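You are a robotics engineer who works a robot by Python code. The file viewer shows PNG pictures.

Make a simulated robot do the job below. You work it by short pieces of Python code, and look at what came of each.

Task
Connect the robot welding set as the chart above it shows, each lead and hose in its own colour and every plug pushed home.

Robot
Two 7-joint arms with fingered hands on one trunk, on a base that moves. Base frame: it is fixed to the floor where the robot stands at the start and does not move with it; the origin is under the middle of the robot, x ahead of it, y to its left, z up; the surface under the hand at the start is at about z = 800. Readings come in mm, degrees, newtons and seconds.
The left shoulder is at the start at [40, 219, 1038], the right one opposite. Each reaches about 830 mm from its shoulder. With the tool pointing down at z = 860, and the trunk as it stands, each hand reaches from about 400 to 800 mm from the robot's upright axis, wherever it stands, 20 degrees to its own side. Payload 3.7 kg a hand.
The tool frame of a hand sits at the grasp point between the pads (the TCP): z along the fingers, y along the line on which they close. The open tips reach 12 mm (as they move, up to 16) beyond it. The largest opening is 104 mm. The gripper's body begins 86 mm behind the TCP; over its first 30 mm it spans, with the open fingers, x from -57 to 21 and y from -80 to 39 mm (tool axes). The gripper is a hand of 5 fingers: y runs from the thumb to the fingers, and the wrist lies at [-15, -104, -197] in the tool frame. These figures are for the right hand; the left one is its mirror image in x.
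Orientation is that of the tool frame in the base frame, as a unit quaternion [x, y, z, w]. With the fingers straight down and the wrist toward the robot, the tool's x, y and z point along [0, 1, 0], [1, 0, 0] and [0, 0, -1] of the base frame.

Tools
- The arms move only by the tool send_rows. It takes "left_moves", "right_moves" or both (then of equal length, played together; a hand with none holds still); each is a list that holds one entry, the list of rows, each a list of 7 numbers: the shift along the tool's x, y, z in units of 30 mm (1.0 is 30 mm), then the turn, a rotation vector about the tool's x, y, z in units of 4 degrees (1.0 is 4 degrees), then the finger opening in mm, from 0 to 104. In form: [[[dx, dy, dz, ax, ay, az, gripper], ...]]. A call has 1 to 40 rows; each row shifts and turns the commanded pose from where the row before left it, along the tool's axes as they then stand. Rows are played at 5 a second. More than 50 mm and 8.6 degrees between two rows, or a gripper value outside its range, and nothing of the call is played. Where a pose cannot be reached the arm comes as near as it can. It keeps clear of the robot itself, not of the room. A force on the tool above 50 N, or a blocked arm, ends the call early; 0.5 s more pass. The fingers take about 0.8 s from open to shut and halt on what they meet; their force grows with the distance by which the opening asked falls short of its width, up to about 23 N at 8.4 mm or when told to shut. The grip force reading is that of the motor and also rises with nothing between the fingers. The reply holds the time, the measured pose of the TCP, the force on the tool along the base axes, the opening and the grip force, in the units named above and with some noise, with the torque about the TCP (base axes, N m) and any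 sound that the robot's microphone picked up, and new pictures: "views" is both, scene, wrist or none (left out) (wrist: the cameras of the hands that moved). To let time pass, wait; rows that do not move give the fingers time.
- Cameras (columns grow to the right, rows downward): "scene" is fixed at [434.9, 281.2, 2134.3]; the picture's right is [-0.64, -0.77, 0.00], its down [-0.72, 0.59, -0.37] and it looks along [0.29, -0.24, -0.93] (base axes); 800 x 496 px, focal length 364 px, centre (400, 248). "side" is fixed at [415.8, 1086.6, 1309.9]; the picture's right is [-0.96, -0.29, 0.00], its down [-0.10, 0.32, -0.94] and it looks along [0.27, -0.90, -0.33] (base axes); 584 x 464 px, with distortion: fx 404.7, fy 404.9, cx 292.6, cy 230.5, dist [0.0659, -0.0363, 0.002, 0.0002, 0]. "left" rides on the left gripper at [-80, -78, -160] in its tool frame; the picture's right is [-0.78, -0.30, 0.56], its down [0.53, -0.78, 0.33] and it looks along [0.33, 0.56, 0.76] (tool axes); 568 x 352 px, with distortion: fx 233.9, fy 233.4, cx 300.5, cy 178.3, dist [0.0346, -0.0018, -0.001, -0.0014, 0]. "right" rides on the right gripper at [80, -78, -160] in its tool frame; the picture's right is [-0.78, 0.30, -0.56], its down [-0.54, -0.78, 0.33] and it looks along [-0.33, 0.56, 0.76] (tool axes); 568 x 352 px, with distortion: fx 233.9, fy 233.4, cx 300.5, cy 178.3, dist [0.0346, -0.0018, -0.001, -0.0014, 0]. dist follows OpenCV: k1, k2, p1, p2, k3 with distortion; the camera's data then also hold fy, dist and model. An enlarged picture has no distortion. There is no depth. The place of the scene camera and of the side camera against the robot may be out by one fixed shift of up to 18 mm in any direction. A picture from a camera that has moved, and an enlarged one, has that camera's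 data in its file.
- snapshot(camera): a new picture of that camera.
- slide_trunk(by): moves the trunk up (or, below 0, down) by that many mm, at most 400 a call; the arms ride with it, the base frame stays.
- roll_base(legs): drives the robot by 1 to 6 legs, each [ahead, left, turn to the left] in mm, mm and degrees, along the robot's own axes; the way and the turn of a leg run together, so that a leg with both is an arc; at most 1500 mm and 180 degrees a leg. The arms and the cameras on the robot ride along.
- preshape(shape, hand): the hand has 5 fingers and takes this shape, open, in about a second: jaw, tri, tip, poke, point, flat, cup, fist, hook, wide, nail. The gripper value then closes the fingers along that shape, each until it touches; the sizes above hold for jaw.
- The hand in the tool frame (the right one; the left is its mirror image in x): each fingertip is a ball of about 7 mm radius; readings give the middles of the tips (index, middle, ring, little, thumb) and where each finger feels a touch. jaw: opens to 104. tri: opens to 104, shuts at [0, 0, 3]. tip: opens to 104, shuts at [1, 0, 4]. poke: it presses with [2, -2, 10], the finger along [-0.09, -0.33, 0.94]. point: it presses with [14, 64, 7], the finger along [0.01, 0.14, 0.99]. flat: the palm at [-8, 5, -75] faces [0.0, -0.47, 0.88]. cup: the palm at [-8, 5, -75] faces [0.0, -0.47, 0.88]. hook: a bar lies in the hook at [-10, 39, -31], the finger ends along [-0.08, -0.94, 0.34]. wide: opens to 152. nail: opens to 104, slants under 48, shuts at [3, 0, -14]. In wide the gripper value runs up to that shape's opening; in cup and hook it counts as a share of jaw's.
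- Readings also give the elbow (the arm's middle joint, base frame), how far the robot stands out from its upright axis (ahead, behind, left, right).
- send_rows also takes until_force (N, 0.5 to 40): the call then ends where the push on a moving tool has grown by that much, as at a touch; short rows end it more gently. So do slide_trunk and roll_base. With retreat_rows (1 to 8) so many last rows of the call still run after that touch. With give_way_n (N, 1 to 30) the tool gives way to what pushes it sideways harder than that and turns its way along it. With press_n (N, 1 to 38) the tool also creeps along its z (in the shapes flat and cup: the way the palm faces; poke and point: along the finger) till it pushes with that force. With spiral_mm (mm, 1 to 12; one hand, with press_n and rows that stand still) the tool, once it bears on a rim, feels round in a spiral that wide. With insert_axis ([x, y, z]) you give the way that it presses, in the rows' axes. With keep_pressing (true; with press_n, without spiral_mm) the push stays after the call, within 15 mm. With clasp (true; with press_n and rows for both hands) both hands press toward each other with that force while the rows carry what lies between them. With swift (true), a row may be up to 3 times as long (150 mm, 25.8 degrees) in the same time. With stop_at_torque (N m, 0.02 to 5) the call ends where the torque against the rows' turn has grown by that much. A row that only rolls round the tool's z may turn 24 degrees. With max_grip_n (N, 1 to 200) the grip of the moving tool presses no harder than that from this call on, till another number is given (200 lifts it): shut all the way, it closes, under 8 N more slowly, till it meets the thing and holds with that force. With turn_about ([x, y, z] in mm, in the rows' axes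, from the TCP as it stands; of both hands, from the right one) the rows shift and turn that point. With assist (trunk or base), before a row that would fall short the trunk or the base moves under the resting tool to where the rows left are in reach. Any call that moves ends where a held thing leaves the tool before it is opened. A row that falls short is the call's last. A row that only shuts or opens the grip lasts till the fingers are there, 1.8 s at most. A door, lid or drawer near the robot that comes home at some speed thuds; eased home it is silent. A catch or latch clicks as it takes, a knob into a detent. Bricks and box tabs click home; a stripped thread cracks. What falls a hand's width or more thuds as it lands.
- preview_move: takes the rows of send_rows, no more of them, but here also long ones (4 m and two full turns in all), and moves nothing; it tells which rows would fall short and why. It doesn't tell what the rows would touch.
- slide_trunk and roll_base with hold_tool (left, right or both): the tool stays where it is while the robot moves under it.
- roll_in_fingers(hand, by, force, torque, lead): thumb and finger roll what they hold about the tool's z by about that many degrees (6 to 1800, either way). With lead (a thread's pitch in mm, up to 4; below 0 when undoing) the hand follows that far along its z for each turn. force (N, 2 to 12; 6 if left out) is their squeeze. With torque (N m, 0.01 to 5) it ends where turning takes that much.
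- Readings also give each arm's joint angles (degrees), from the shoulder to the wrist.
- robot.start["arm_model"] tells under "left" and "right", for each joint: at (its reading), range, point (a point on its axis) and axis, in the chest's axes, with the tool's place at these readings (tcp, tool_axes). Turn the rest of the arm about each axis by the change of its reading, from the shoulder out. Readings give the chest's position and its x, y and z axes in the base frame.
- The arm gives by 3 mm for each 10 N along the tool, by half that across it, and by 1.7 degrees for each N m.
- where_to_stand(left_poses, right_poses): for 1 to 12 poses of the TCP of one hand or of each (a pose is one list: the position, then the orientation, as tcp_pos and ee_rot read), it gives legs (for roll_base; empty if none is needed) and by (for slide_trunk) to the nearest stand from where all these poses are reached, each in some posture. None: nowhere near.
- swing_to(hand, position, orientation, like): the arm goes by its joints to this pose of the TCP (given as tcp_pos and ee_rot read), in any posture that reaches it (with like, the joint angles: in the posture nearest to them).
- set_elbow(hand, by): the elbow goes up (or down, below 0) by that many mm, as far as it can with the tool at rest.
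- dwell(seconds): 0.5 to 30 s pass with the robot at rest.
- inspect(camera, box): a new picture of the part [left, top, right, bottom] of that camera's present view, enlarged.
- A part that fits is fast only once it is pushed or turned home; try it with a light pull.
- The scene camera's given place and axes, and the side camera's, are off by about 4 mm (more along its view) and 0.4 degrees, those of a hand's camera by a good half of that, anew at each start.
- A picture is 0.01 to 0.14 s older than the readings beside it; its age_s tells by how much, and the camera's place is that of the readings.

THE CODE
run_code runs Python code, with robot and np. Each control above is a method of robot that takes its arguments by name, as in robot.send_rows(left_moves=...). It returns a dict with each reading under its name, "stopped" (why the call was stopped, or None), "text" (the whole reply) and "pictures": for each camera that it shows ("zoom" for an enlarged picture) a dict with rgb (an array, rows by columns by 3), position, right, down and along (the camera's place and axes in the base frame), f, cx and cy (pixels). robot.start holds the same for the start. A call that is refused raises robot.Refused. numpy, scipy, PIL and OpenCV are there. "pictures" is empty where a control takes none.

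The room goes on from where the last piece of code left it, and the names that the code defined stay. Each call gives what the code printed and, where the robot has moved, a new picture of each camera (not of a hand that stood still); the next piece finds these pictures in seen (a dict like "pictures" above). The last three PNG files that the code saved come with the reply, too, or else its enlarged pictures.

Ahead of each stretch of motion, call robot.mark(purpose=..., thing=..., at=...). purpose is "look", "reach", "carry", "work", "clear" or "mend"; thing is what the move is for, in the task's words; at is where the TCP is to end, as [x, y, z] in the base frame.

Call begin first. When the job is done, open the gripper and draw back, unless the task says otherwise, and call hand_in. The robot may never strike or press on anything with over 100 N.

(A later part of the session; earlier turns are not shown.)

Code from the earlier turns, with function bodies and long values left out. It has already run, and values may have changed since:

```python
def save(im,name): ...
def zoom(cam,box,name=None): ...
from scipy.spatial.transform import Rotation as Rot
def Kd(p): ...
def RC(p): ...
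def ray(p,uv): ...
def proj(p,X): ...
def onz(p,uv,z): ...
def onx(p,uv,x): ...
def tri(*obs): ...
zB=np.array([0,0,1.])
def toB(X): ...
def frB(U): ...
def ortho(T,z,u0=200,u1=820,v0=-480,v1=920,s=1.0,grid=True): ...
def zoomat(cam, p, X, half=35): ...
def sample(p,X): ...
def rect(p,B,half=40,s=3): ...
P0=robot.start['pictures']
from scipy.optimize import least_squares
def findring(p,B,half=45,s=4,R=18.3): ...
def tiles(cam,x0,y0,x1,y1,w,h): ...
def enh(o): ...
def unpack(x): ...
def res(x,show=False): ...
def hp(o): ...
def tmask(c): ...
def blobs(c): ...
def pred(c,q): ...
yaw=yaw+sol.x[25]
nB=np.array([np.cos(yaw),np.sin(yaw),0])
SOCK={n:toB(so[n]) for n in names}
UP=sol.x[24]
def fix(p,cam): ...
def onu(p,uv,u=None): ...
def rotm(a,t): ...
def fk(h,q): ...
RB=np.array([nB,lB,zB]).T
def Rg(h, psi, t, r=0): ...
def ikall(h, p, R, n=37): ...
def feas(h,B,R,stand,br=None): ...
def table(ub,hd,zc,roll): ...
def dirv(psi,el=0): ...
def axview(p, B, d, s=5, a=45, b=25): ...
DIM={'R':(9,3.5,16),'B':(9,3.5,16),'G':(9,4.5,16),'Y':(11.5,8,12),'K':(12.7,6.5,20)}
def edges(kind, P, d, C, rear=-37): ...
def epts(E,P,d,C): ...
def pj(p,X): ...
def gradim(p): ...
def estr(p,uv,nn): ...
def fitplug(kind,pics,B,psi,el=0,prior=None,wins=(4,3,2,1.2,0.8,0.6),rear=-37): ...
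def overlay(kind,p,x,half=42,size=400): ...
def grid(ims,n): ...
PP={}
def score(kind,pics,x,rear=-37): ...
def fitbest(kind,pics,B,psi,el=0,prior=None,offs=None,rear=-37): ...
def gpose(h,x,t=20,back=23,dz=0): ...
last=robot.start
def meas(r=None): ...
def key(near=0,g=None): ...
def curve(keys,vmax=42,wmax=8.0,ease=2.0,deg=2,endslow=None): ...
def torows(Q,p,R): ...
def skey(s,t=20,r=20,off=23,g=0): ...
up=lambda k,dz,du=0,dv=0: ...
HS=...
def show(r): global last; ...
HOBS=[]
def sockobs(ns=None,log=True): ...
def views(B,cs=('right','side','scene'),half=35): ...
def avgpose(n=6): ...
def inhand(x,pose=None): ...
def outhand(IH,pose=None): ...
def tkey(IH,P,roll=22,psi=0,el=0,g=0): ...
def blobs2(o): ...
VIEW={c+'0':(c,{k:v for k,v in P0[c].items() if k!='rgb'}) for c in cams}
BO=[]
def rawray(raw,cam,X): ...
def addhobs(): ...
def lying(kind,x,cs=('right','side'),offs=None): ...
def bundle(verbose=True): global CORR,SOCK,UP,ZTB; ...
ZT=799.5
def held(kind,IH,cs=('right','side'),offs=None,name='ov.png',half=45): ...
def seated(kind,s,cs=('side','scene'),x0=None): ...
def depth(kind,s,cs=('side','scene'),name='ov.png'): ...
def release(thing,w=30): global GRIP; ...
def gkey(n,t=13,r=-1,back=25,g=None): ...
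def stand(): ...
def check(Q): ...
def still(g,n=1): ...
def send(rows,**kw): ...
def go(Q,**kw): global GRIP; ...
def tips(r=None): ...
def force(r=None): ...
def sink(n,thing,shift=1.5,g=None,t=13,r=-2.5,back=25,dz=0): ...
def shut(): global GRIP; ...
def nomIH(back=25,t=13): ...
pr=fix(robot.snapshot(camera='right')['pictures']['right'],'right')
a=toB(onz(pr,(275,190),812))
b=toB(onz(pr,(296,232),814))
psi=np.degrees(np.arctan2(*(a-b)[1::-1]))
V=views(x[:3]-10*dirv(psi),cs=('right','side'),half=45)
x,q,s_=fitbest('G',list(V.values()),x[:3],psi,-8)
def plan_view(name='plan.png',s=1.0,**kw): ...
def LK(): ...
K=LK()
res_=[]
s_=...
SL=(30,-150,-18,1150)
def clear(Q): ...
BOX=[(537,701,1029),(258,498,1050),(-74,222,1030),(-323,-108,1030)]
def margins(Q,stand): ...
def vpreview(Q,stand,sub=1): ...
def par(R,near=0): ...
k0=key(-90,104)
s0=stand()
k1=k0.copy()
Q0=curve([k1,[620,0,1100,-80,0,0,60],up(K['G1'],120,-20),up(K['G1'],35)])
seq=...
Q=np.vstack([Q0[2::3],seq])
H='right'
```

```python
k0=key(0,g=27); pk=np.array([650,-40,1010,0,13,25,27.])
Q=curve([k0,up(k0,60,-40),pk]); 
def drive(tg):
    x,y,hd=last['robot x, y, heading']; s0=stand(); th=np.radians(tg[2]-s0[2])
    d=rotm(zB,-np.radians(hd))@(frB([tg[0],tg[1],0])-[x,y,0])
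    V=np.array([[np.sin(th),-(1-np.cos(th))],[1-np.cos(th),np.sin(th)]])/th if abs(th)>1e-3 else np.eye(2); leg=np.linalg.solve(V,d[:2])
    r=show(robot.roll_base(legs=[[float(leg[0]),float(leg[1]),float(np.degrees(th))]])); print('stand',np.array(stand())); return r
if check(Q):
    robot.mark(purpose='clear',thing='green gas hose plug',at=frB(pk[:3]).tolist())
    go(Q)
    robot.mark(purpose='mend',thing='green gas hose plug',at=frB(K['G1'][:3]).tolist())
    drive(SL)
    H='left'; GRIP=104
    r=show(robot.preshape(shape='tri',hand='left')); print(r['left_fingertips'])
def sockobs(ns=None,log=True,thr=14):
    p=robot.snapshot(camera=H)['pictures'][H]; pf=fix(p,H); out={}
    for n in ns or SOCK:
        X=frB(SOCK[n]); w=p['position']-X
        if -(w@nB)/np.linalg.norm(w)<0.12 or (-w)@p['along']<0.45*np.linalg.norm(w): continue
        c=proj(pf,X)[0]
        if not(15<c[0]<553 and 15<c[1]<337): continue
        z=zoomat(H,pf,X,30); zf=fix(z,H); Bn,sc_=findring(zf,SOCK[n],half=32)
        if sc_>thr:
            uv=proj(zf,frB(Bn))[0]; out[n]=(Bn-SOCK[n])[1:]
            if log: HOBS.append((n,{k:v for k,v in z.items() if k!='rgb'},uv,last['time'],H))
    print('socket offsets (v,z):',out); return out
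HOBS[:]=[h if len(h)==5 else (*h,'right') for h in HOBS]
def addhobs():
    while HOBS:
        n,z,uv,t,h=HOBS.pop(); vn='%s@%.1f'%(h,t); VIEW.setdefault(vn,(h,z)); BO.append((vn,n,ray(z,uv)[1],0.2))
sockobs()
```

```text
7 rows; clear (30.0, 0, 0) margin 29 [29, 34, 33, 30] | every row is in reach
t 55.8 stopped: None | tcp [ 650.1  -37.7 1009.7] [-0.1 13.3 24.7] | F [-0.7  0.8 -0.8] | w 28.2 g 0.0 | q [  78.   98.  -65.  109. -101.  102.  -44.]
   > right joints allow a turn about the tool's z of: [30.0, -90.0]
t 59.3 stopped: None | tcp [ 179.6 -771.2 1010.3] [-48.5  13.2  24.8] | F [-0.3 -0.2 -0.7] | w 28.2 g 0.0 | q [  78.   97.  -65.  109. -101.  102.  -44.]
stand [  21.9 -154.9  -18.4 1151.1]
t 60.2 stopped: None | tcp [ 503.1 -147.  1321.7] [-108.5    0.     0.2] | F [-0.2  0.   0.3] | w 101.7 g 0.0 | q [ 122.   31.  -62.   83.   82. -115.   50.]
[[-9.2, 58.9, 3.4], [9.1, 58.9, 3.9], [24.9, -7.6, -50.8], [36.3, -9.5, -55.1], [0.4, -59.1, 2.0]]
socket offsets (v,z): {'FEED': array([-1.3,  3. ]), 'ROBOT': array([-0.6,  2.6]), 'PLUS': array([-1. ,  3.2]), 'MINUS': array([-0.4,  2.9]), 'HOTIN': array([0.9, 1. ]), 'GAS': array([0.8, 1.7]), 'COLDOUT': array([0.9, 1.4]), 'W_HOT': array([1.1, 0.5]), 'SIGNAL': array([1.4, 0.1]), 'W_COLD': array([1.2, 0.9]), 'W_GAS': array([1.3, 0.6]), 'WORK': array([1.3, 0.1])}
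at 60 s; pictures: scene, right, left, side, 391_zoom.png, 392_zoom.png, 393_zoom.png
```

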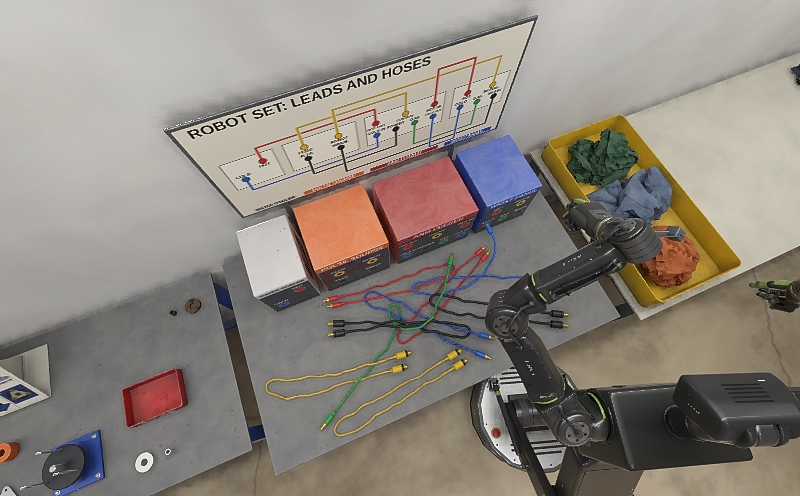

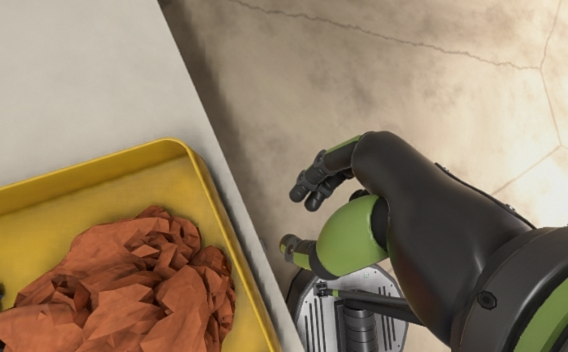

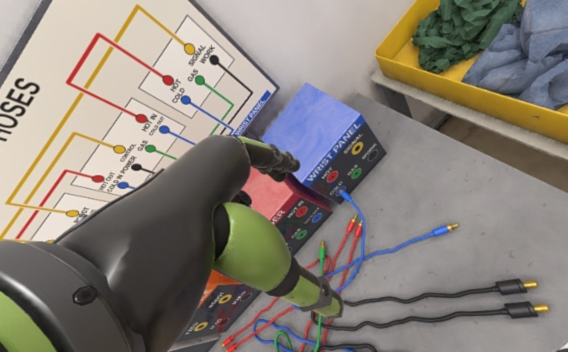

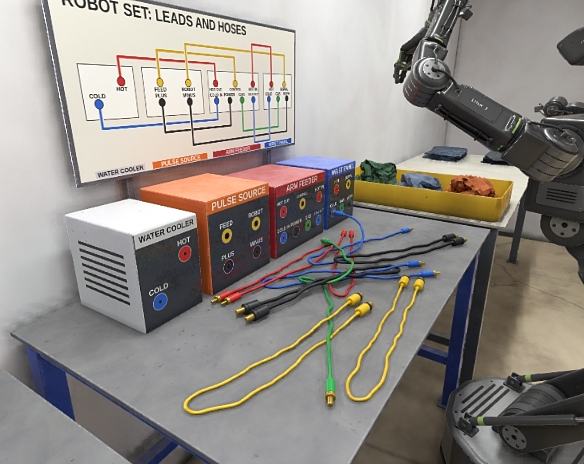

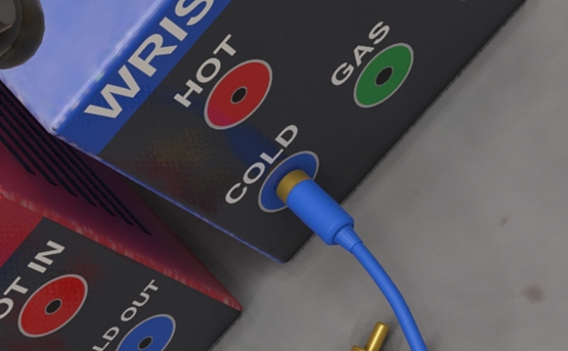

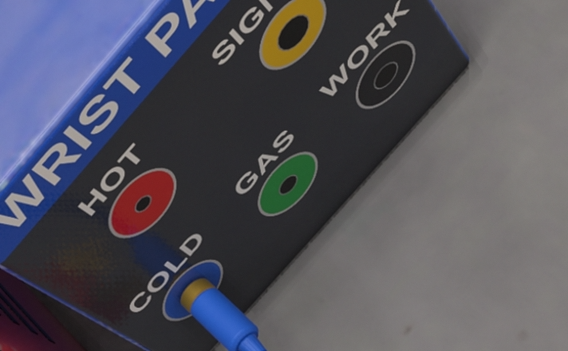

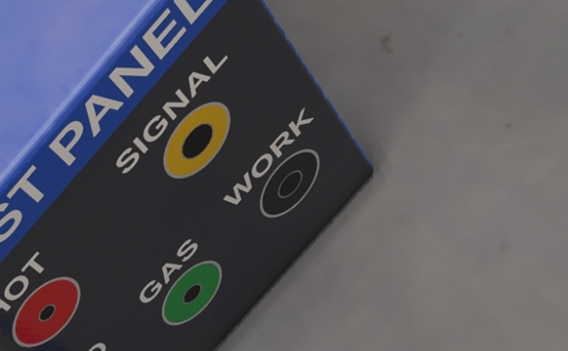

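```python
bundle()
x=PP['G1']; V=views(x[:3]-10*dirv(x[3]),cs=('scene','side','left'),half=45); x,q,s_=fitbest('G',list(V.values()),x[:3],x[3],x[4],offs=[(0,0,0)]); print(x,q,s_); PP['G1']=x
save(grid([overlay('G',V[c],x,half=60) for c in V],3),'g.png')
for n in('RB1','RB2','BB1'): PP[n]=lying(n[0],PP[n],cs=('scene','left'))
g=gkey('G1',t=3,r=-2,g=27); g[2]=818
k0=key(-100); Q=curve([k0,[620,0,1100,-80,0,0,60],up(g,120,-20),up(g,30)]); ok=check(Q)
if ok:
    robot.mark(purpose='mend',thing='green gas hose plug',at=frB(g[:3]).tolist()); go(Q); tips()
    V=views(x[:3]-10*dirv(x[3]),cs=('left','side'),half=45)
    xl,q,s_=fitbest('G',[V['left']],x[:3],x[3],x[4],prior=lambda y:[(y[2]-x[2])/0.3,(y[4]-x[4])/1]); print(xl,q,s_)
    save(grid([overlay('G',V[c],xl,half=60,size=500) for c in V],2),'ov.png')
```

```text
scene [ 2.4  2.4 -7.3] [-0.02, 0.14, 0.38]
side [-0.8  0.1 -8.5] [0.14, 0.11, 0.03]
left [ 1.3 -1.   4.1] [-0.13, 0.14, 0.01]
right [-2.6  0.5  0.2] [-0.28, 0.11, 0.19]
panel 764.3201124108499 -0.06723705795294956 [859.6 944.6 799.6] rms 0.2245261753056826
   left0 [ 0.1  0.1 -0.1] [0.05, 0.02, -0.04]
   right0 [ 0.1 -0.  -0.2] [-0.07, 0.05, -0.03]
   right2 [ 0.  -0.   0.1] [0.0, 0.01, 0.01]
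   right@5.3 [-0.1 -0.   0.2] [0.06, -0.06, -0.03]
   left@60.2 [-0.1 -0.1  0. ] [-0.05, 0.03, 0.04]
   right@43.9 [-0.   0.1 -0.1] [0.02, 0.03, 0.02]
[ 764.1 -147.5  859.6] [765.1 657.6 859.6]
[710.5  21.4 810.5 -38.7 -13. ] (232, 234) 2.95
plug [ 694.6 -108.6  808.6  -71.4   -1.6] (176, 176) 3.0
plug [ 670.6 -114.2  808.9  -64.4   -1.8] (163, 170) 2.82
plug [ 505.8 -260.6  808.  -112.7   -1.5] (102, 102) 1.82
16 rows; clear (34.0, 15, 7) margin 19 [19, 23, 27, 30, 29, 29, 28, 33] | every row is in reach
t 64.6 stopped: None | tcp [692.2  38.9 848.1] [-38.7   2.9  -1.9] | F [ 0.4 -0.4  0.2] | w 28.4 g 0.0 | q [  85.   47. -103.   80.   51.  -83.  113.]
   > left joints allow a turn about the tool's z of: [80.0, -70.0]
tips z [845.1 844.2 844.5] tool [[-9.2, 20.6, 4.2], [8.9, 20.6, 4.1], [0.0, -21.9, 2.9]]
[710.2  19.2 810.5 -39.  -12.5] (85, 90) 2.87
at 65 s; pictures: scene, left, side, g.png, ov.png
```

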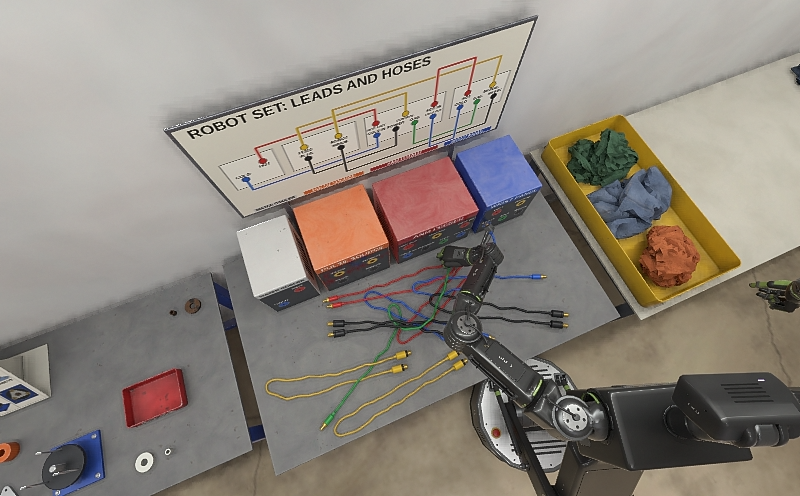

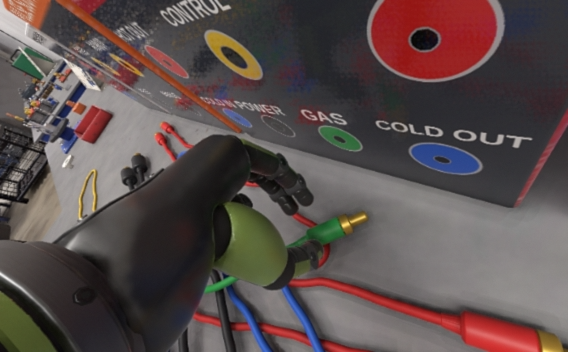

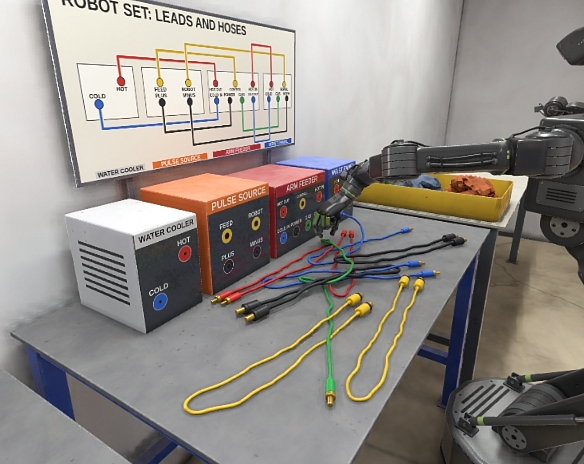

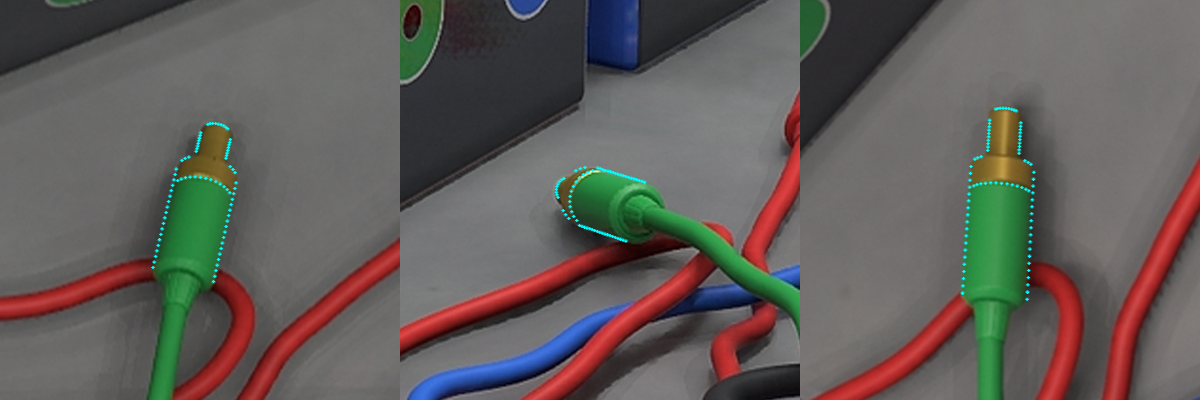

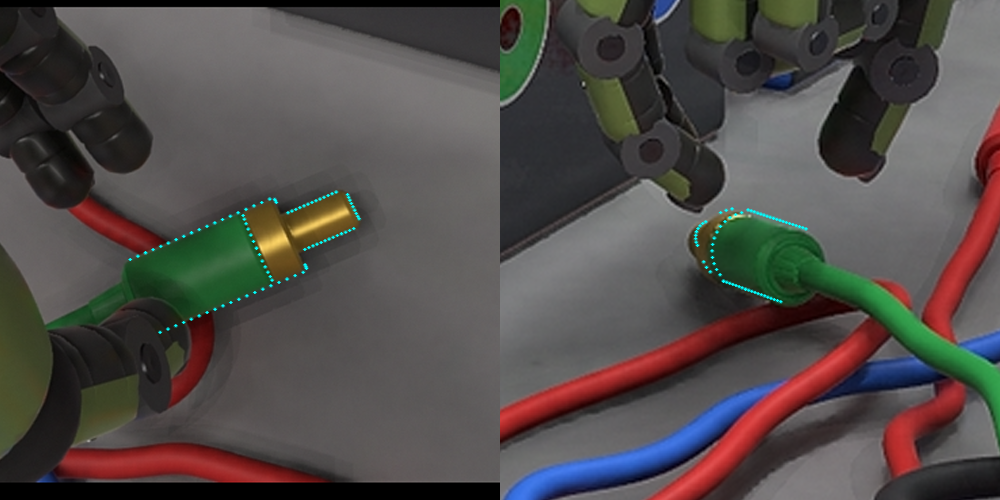

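```python
sockobs(); PP['G1']=xl
g=gkey('G1',t=3,r=-2,g=27); g[2]=817.3
robot.mark(purpose='mend',thing='green gas hose plug',at=frB(g[:3]).tolist())
go(curve([key(-38),up(g,15),g],vmax=14,ease=1.5)); tips()
r=show(send(still(0,3),max_grip_n=13)); GRIP=0; tips()
def held(kind,IH,cs=None,offs=None,name='ov.png',half=45,pitches=(0,)):
    cs=cs or (H,'side','scene'); xp=outhand(IH); V=views(xp[:3]-5*dirv(xp[3],xp[4]),cs=cs,half=36); pose=meas()
    def pr(x):
        P,d=inhand(x,pose); c=P-d*P[0]/d[0]; return [(c[1]+0.5)/1.0,(c[2]-3.5)/3]
    best=None
    for dp in pitches:
        el=xp[4]+dp; P=xp[:3]-25*dirv(xp[3],xp[4])+25*dirv(xp[3],el)
        b=fitbest(kind,list(V.values()),P,xp[3],el,prior=pr,offs=offs or [(0,0,0),(0,0,3),(0,0,-3),(3,0,0),(-3,0,0)],rear=-14)
        if best is None or b[2]>best[2]: best=b
    x,q,s_=best
    P,d=inhand(x,pose); print('held',x,q,s_,'in hand',P,'pitch %.1f yaw %.1f'%(np.degrees(np.arctan2(d[2],abs(d[0]))),np.degrees(np.arcsin(d[1]))),'mid',P-d*P[0]/d[0])
    save(grid([overlay(kind,V[c],x,half=half) for c in V],len(V)),name); return x,(P,d),V
x,IH,V=held('G',inhand(PP['G1']),cs=('left','side'),offs=[(0,0,0)])
```

```text
socket offsets (v,z): {'ROBOT': array([ 3.7, -0.8]), 'MINUS': array([ 3.7, -1.8]), 'HOTOUT': array([ 1.9, -0.9]), 'CONTROL': array([ 0.5, -1. ]), 'HOTIN': array([-0.9, -1.4]), 'COLDIN': array([ 1.9, -1.9]), 'POWER': array([ 1. , -1.9]), 'GAS': array([ 0.1, -2. ]), 'COLDOUT': array([-0.7, -2.1])}
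t 65.8 stopped: None | tcp [688.8  35.3 817.7] [-39.1   3.1  -2.2] | F [0.8 0.  0. ] | w 28.1 g 0.2 | q [  82.   46. -103.   79.   48.  -80.  115.]
   > left joints allow a turn about the tool's z of: [70.0, -60.0]
tips z [814.8 813.9 814. ] tool [[-9.2, 20.6, 4.2], [8.9, 20.6, 4.1], [0.0, -21.9, 2.9]]
t 67.8 stopped: None | tcp [689.   35.9 818.2] [-39.1   3.1  -2.2] | F [-1.1 -1.8 -0.7] | w 11.2 g 13.1 | q [  82.   46. -103.   79.   48.  -80.  115.]
   > right_mean force: [-0.01, 0.05, 0.06]
   > left joints allow a turn about the tool's z of: [70.0, -60.0]
tips z [814.5 814.7 813.9] tool [[-9.1, 9.3, 4.6], [8.5, 12.0, 3.5], [1.0, -15.8, 3.7]]
held [708.1  18.5 808.1 -38.6 -24.2] (86, 90) 1.74 in hand [-25.3  -1.9  11.4] pitch 27.4 yaw -0.4 mid [ 0.  -1.7 -1.7]
at 68 s; pictures: scene, left, side, ov.png
```

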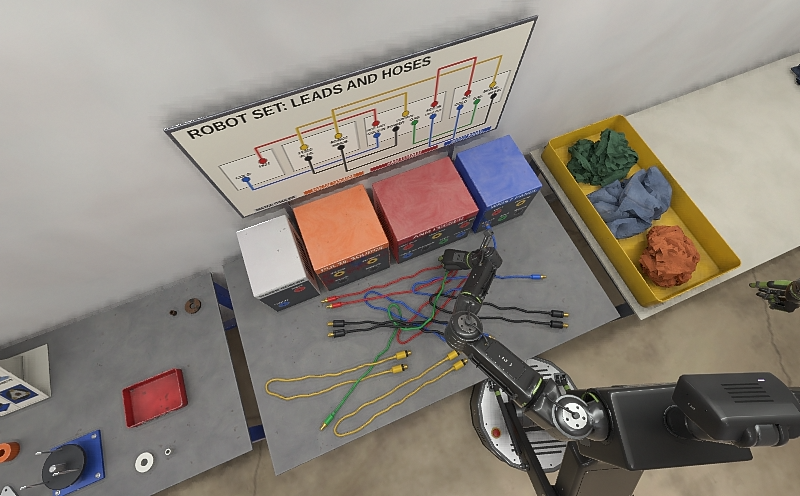

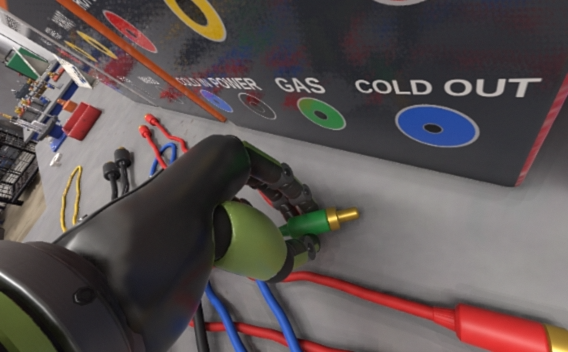

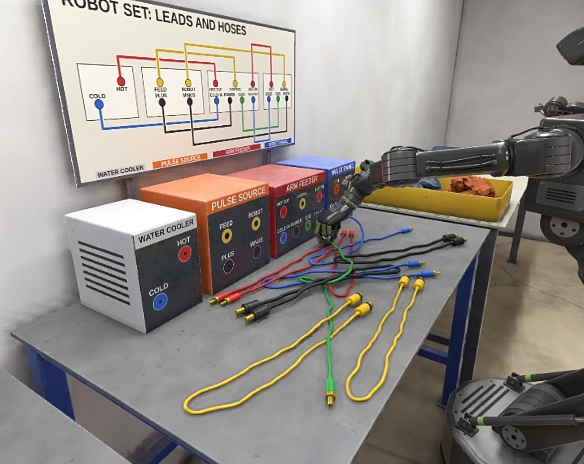

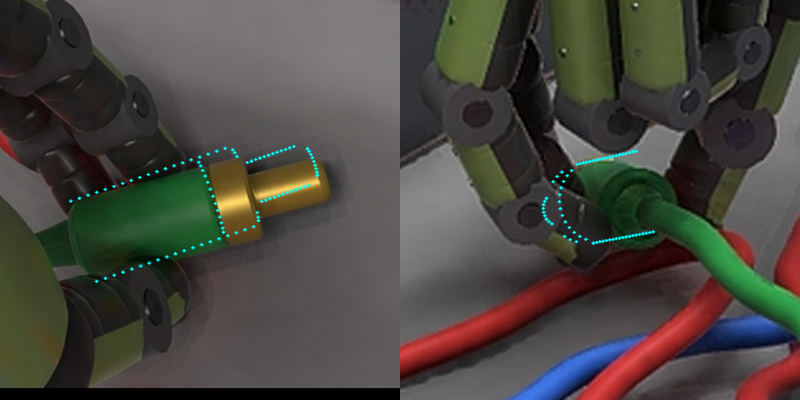

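```python
def show(r):
    global last; last=r
    p,R=meas(r); print('t',r['time'],'stopped:',r['stopped'],'| tcp',p,par(R),'| F',RB.T@np.array(r[H+'_contact_force']),'| w',r[H+'_gripper_width'],'g',r[H+'_grasp_force'],'| q',np.array(r[H+'_joint angles']).round())
    o='left' if H=='right' else 'right'
    known=('time',o,'trunk','robot x','stands','chest','stopped',H+' joints allow')+tuple(H+s for s in('_tcp','_ee','_contact_force','_ft','_gripper_w','_grasp_f','_shape','_joint','_elbow','_fingertips'))
    for l in r['text'].split('\n'):
        if not l.startswith(known): print('   >',l)
    return r
print([l for l in last['text'].split('\n') if 'touch' in l])
def nomIH(back=25,t=13,z=4.5): 
    sg=1 if H=='right' else -1
    return (np.array([sg*back,-1.2,z+back*np.tan(np.radians(t))]),np.array([sg*np.cos(np.radians(t)),0,np.sin(np.radians(t))]))
x,IH,V=held('G',nomIH(26,5,0),cs=('left','side'),pitches=(0,10,-10))
```

```text
['left_touch: [[-9.7, 5.9, 2.7], [8.5, 7.1, 2.2], -, -, [0.0, -10.6, 3.0]]']
held [708.3  15.4 809.3 -40.3 -13.7] (70, 82) 1.89 in hand [-27.4  -4.1  10.3] pitch 16.8 yaw -1.6 mid [ 0.  -3.3  2. ]
at 68 s; pictures: ov.png
```

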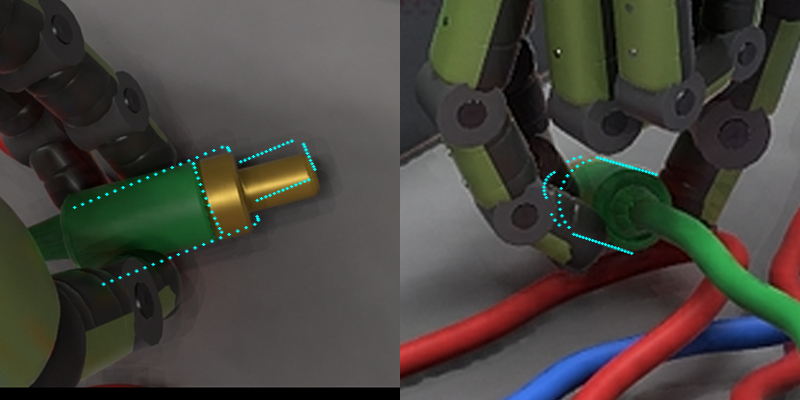

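```python
bundle()
x,IH,V=held('G',nomIH(26,5,0),cs=('left',),pitches=(0,10,-10),offs=[(0,0,0),(0,-3,0),(0,3,0)])
z=zoomat('side',fix(P0['side'],'side'),frB(x[:3]),30); save(z['rgb'],'s.png')
```

```text
scene [ 2.8  2.1 -7.4] [-0.02, 0.14, 0.34]
side [ 0.2  0.  -8.5] [0.14, 0.11, -0.01]
left [ 0.8 -1.9  4.3] [-0.16, 0.2, 0.06]
right [-2.6  0.5  0.3] [-0.29, 0.13, 0.22]
panel 764.4109835321306 -0.10831386257015482 [859.5 944.5 799.6] rms 0.22983414427865523
   left0 [-0.1  0.1 -0.1] [0.07, 0.02, -0.04]
   right0 [ 0.  -0.1 -0.2] [-0.07, 0.06, -0.04]
   right2 [-0.  -0.1  0.1] [-0.01, 0.02, 0.02]
   right@5.3 [-0.  -0.1  0.1] [0.05, -0.06, -0.03]
   left@60.2 [-0.1  0.  -0. ] [-0.05, 0.03, 0.05]
   right@43.9 [-0.   0.  -0.1] [0.01, 0.02, 0.01]
   left@64.6 [0.2 0.1 0.1] [-0.02, -0.01, -0.01]
[ 764.1 -147.8  859.5] [765.7 657.2 859.5]
held [707.4  14.8 809.8 -48.1 -15.3] (60, 68) 2.91 in hand [-27.2  -5.1   9.7] pitch 18.3 yaw -9.2 mid [ 0.  -0.4  0.8]
at 68 s; pictures: ov.png, s.png
```

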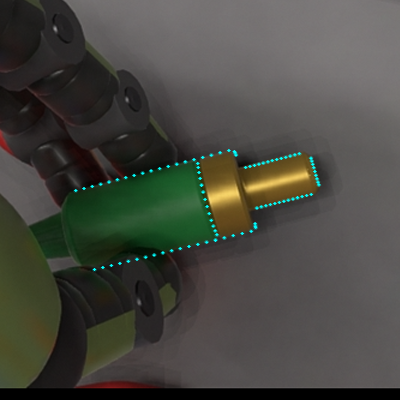

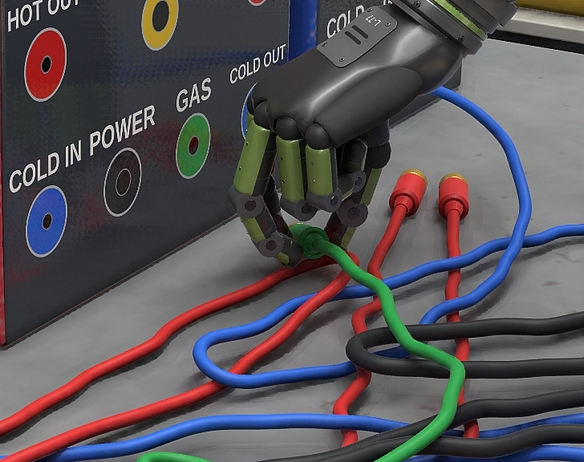

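```python
k0=key(-38,g=0); ks=tkey(IH,SOCK['GAS']-[16+22,0,0],roll=22); print(ks)
m1=up(k0,30,-5); m2=up(ks,3,-15); m2[3]-=8
Q=curve([k0,m1,m2,ks],vmax=20); ok=check(Q); print(clear([up(ks,0,46)]))
if ok:
    robot.mark(purpose='carry',thing='green gas hose plug',at=frB(ks[:3]).tolist())
    r=go(Q); tips()
    x,IH,V=held('G',IH,pitches=(0,-8))
```

```text
[697.2  35.8 860.    9.9  14.5  21.8   0. ]
10 rows; clear (23.4, 9, 0) margin 22 [36, 34, 34, 30, 22] | every row is in reach
(14.5, 0, 0)
t 70.7 stopped: None | tcp [697.3  35.  859.8] [10.  14.8 21.6] | F [-1.7  1.3 -0.2] | w 10.4 g 13.3 | q [ 82.  48. -91.  72.  68. -88. 152.]
   > left_touch: [[-8.4, 5.0, 2.4], [9.0, 9.5, 3.6], -, -, [1.0, -10.0, 3.1]]
tips z [854.4 849.4 862.2] tool [[-9.1, 9.3, 4.6], [9.2, 12.2, 4.1], [2.2, -15.1, 2.9]]
held [725.2  32.  859.9  -5.4   0.3] (165, 169) 2.6 in hand [-25.4  -7.3   9.6] pitch 20.3 yaw -14.4 mid [ 0.  -0.4  0.2]
at 71 s; pictures: scene, left, side, ov.png
```

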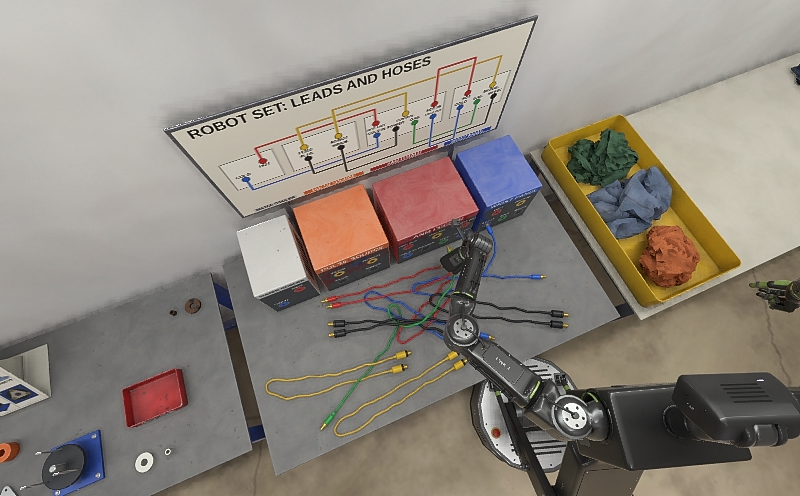

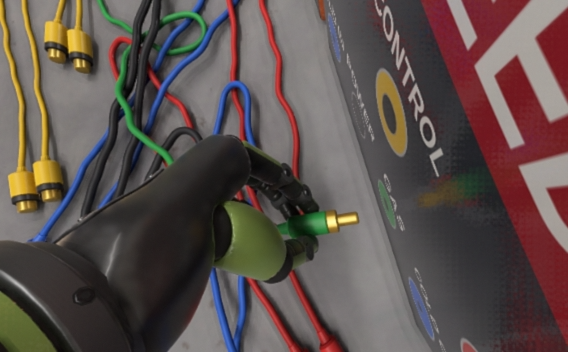

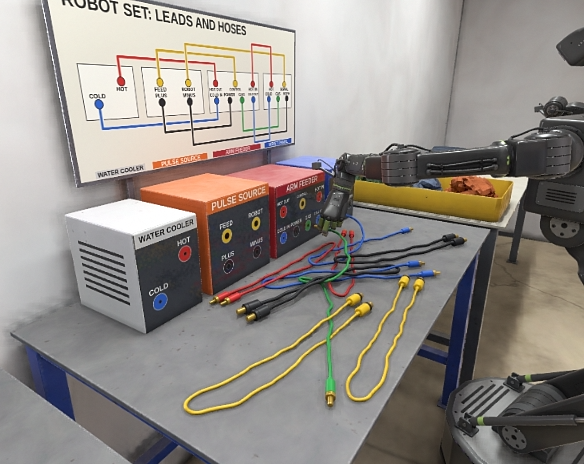

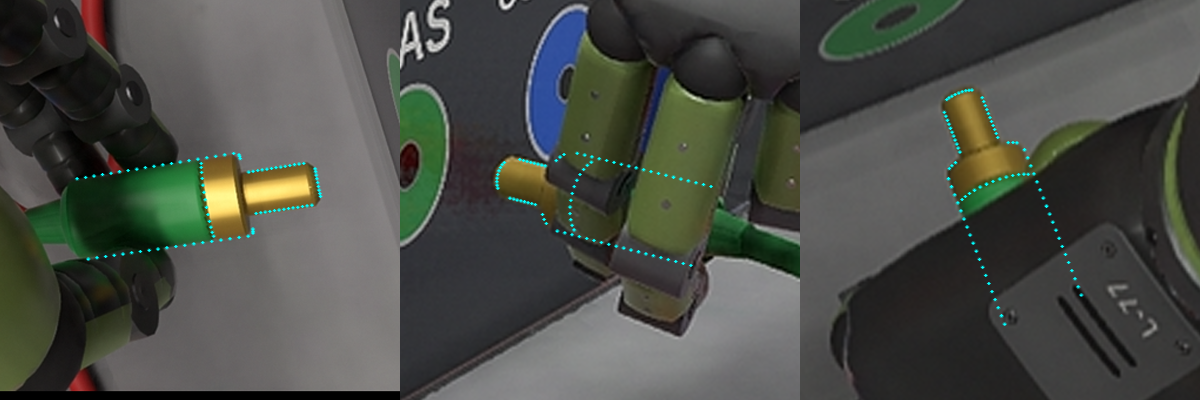

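```python
def tkey(IH,P,roll=22,psi=0,el=0,g=0):
    b=dirv(psi,el); f=lambda a:Rg(H,a[0],a[1],roll)@IH[1]-b
    a=least_squares(f,[psi,15]).x; R=Rg(H,a[0],a[1],roll)
    return np.array([*(np.array(P)-R@IH[0]),a[0],a[1],roll,g])
def near(kind,s,IH,thing,roll=22,gap=3,cs=('side','scene')):
    L=DIM[kind][2]; ks=tkey(IH,SOCK[s]-[L+gap,0,0],roll=roll); k0=key(0,g=0); mid=ks.copy(); mid[0]=(k0[0]+ks[0])/2
    robot.mark(purpose='work',thing=thing,at=frB(up(ks,0,L+gap)[:3]).tolist())
    go(curve([k0,mid,ks],vmax=10,wmax=4,ease=1)); tips()
    x,IH1,V=held(kind,IH,cs=cs,offs=[(0,0,0)]); e=x[:3]+L*dirv(x[3],x[4])-SOCK[s]; print('tip - socket',e); return x,IH1,e
x,IH,e=near('G','GAS',IH,'green gas hose plug into feeder GAS')
```

```text
t 71.9 stopped: None | tcp [717.8  34.9 860.3] [15.5 13.8 22.1] | F [-0.4  1.5  0.1] | w 10.8 g 13.1 | q [ 82.  43. -90.  62.  69. -88. 152.]
   > left_touch: [[-8.8, 5.1, 2.7], [9.0, 8.0, 1.7], -, -, [0.6, -11.4, 2.8]]
tips z [854.7 850.7 862.7] tool [[-9.1, 9.3, 4.6], [8.8, 13.0, 3.1], [2.4, -15.3, 3.1]]
held [745.7  35.1 858.4   0.5  -2.7] (107, 113) 2.67 in hand [-25.   -6.   10.7] pitch 22.1 yaw -12.8 mid [0.  0.2 0.6]
tip - socket [-2.8  0.1 -1.8]
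at 72 s; pictures: scene, left, side, ov.png
```

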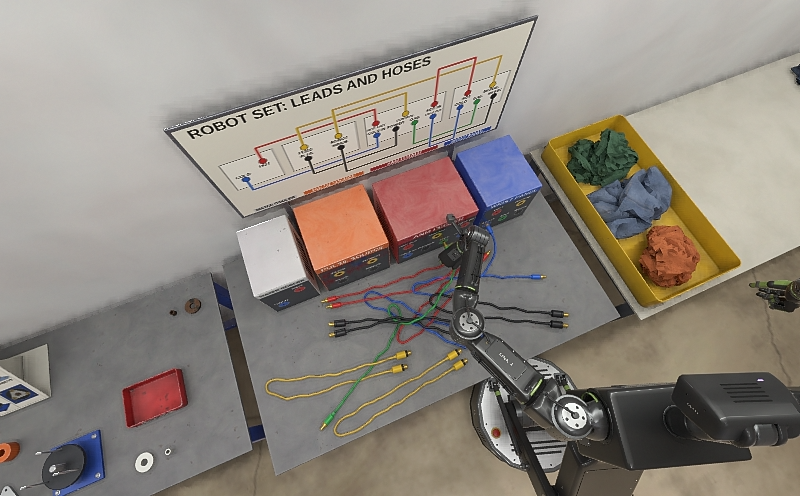

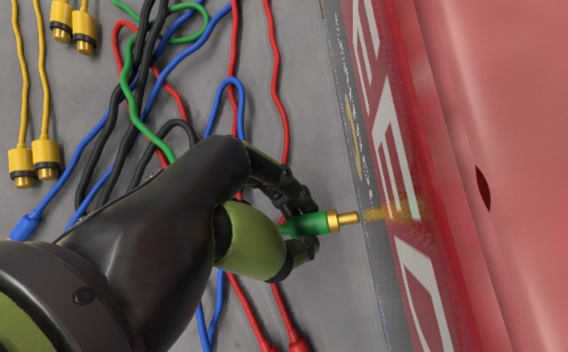

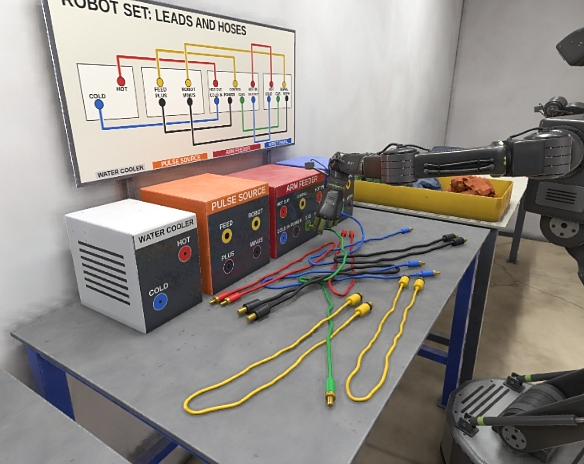

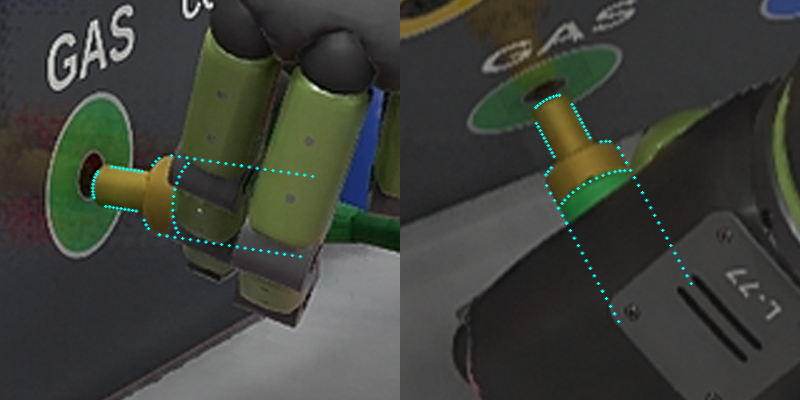

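```python
def enter(kind,s,IH,roll=22,gap=2,f=7):
    L=DIM[kind][2]; a=tkey(IH,SOCK[s]-[L+gap,0,0],roll=roll)
    Q=[a]+[up(a,0,d) for d in np.arange(1.5,L+gap+5,3.0)]
    r=go(Q,until_force=f); tips(); return r
r=enter('G','GAS',IH); depth('G','GAS')
```

```text
t 74.0 stopped: stopped in row 8 (left hand): the force on the tool changed by as much as was asked; the commanded pose now lies on the row's line, as far along as the tool got | tcp [730.7  35.9 859.4] [14.2 16.9 22. ] | F [-2.4  0.5 -0.1] | w 10.4 g 13.2 | q [ 81.  42. -90.  60.  66. -86. 152.]
   > left_touch: [[-8.2, 4.7, 3.0], [9.7, 8.0, 2.1], -, -, [1.7, -10.6, 2.7]]
tips z [854.3 849.4 861.7] tool [[-9.1, 9.3, 4.6], [8.8, 13.0, 3.1], [2.4, -15.3, 3.1]]
GAS gap 6.6 score 2.55
at 74 s; pictures: scene, left, side, ov.png
```

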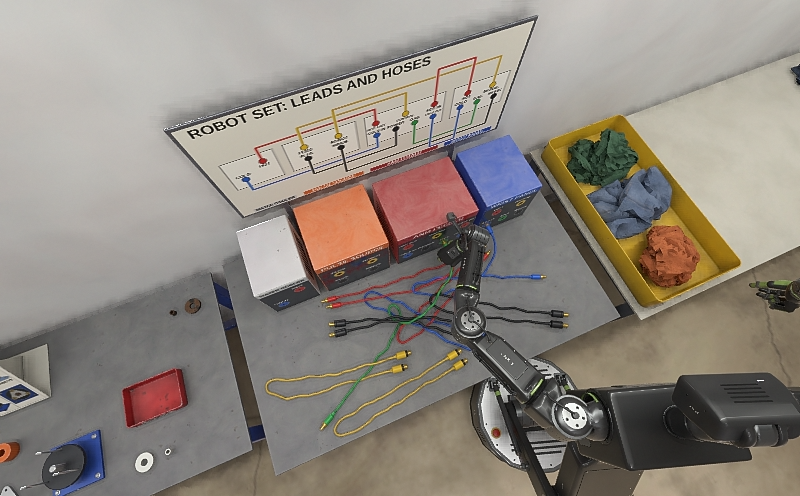

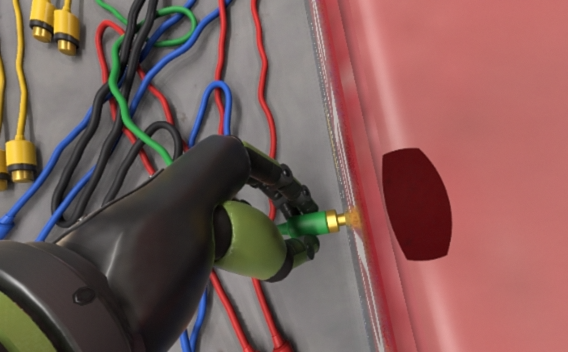

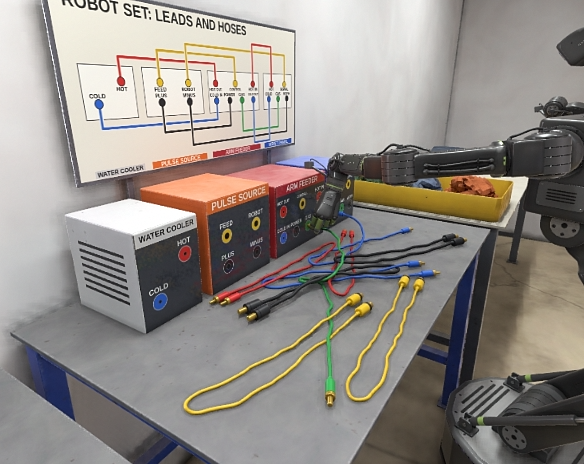

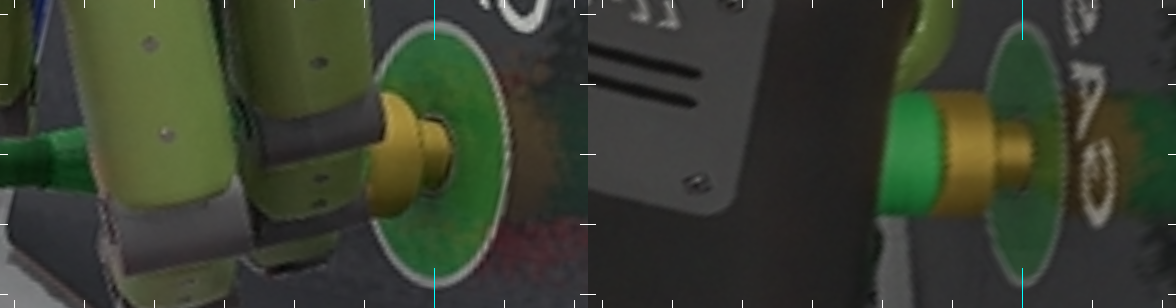

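```python
def press(d=24,f=27,step=2.5):
    k0=key(0,g=0); n=int(round(d/step)); r=go([k0]+[up(k0,0,d*i/n) for i in range(1,n+1)],until_force=f,max_grip_n=200); tips(); return r
r=press(); depth('G','GAS')
```

```text
t 76.8 stopped: None | tcp [749.2  30.  852.8] [14.4 16.2 21.7] | F [-14.5  -8.3 -10.3] | w 4.1 g 23.0 | q [ 81.  37. -89.  51.  67. -85. 147.]
   > left_touch: [[-4.5, 9.8, -4.5], [7.3, 4.9, -4.1], -, -, [3.2, -4.9, -8.1]]
tips z [846.5 848.  853.5] tool [[-5.2, 8.9, 4.9], [7.7, 4.6, 1.2], [6.2, -4.9, -0.6]]
GAS gap 1.2 score 1.50
at 77 s; pictures: scene, left, side, ov.png
```

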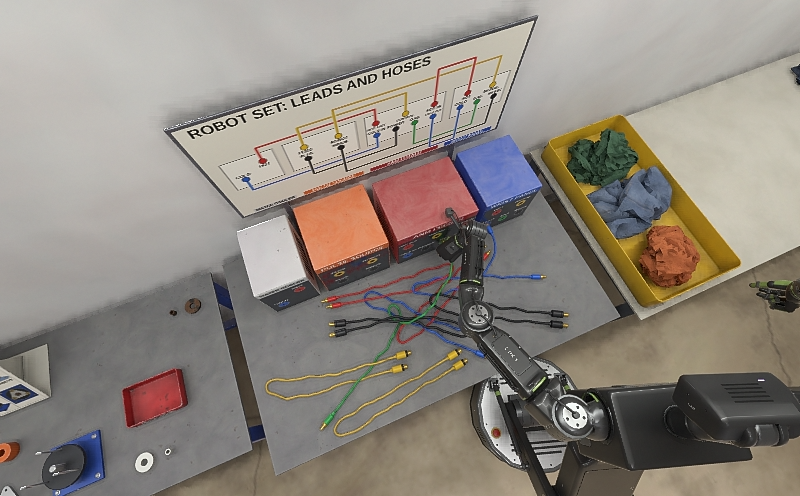

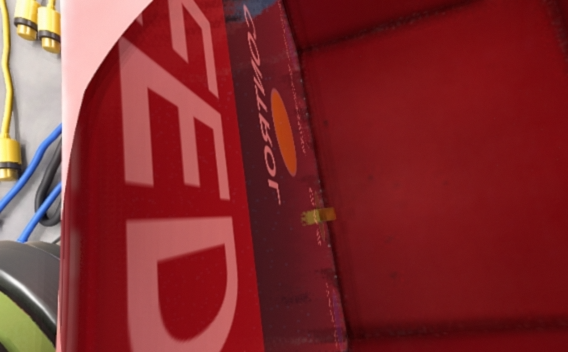

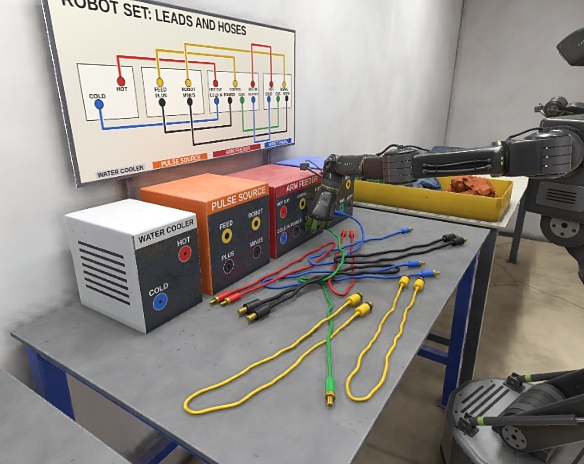

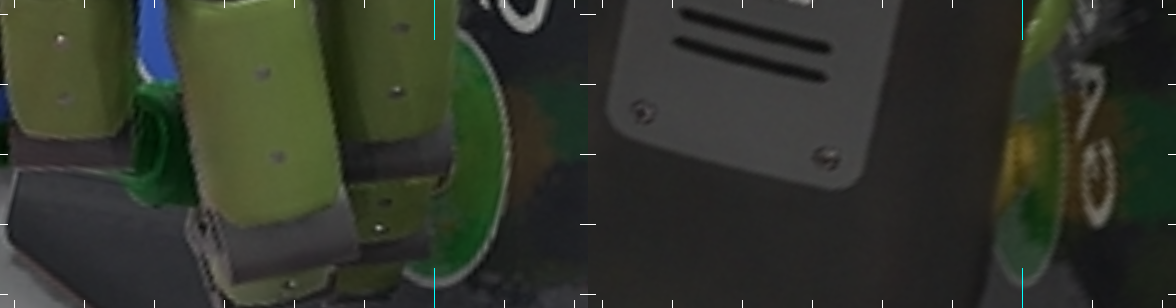

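```python
p,R=meas(); print(p)
robot.mark(purpose='mend',thing='green gas hose plug into feeder GAS',at=frB(SOCK['GAS']-[31,0,-4]).tolist())
# commanded pose is about 5 mm ahead of the measured one: ease off while opening
rows=[[*(R.T@np.array([-4,0,0])/30),0,0,0,30.],[*(R.T@np.array([-4,0,0])/30),0,0,0,30.],[0,0,0,0,0,0,30.],[0,0,0,0,0,0,30.]]
r=show(send([[float(a) for a in w] for w in rows])); GRIP=30; tips()
depth('G','GAS')
z=zoomat('side',fix(P0['side'],'side'),frB(SOCK['GAS']),50); save(z['rgb'],'s.png')
```

```text
[749.2  30.  852.8]
t 78.2 stopped: None | tcp [746.2  37.2 859.8] [14.2 17.2 21.8] | F [ 0.4 -0.7  0.4] | w 28.4 g 0.0 | q [ 81.  39. -89.  54.  66. -85. 149.]
   > left_mean force: [-0.08, -0.38, -0.59]
tips z [849.9 845.7 865.8] tool [[-7.6, 22.0, 4.3], [8.0, 22.0, 4.2], [0.0, -22.8, 2.8]]
GAS gap 6.2 score 1.62
at 78 s; pictures: scene, left, side, ov.png, s.png
```

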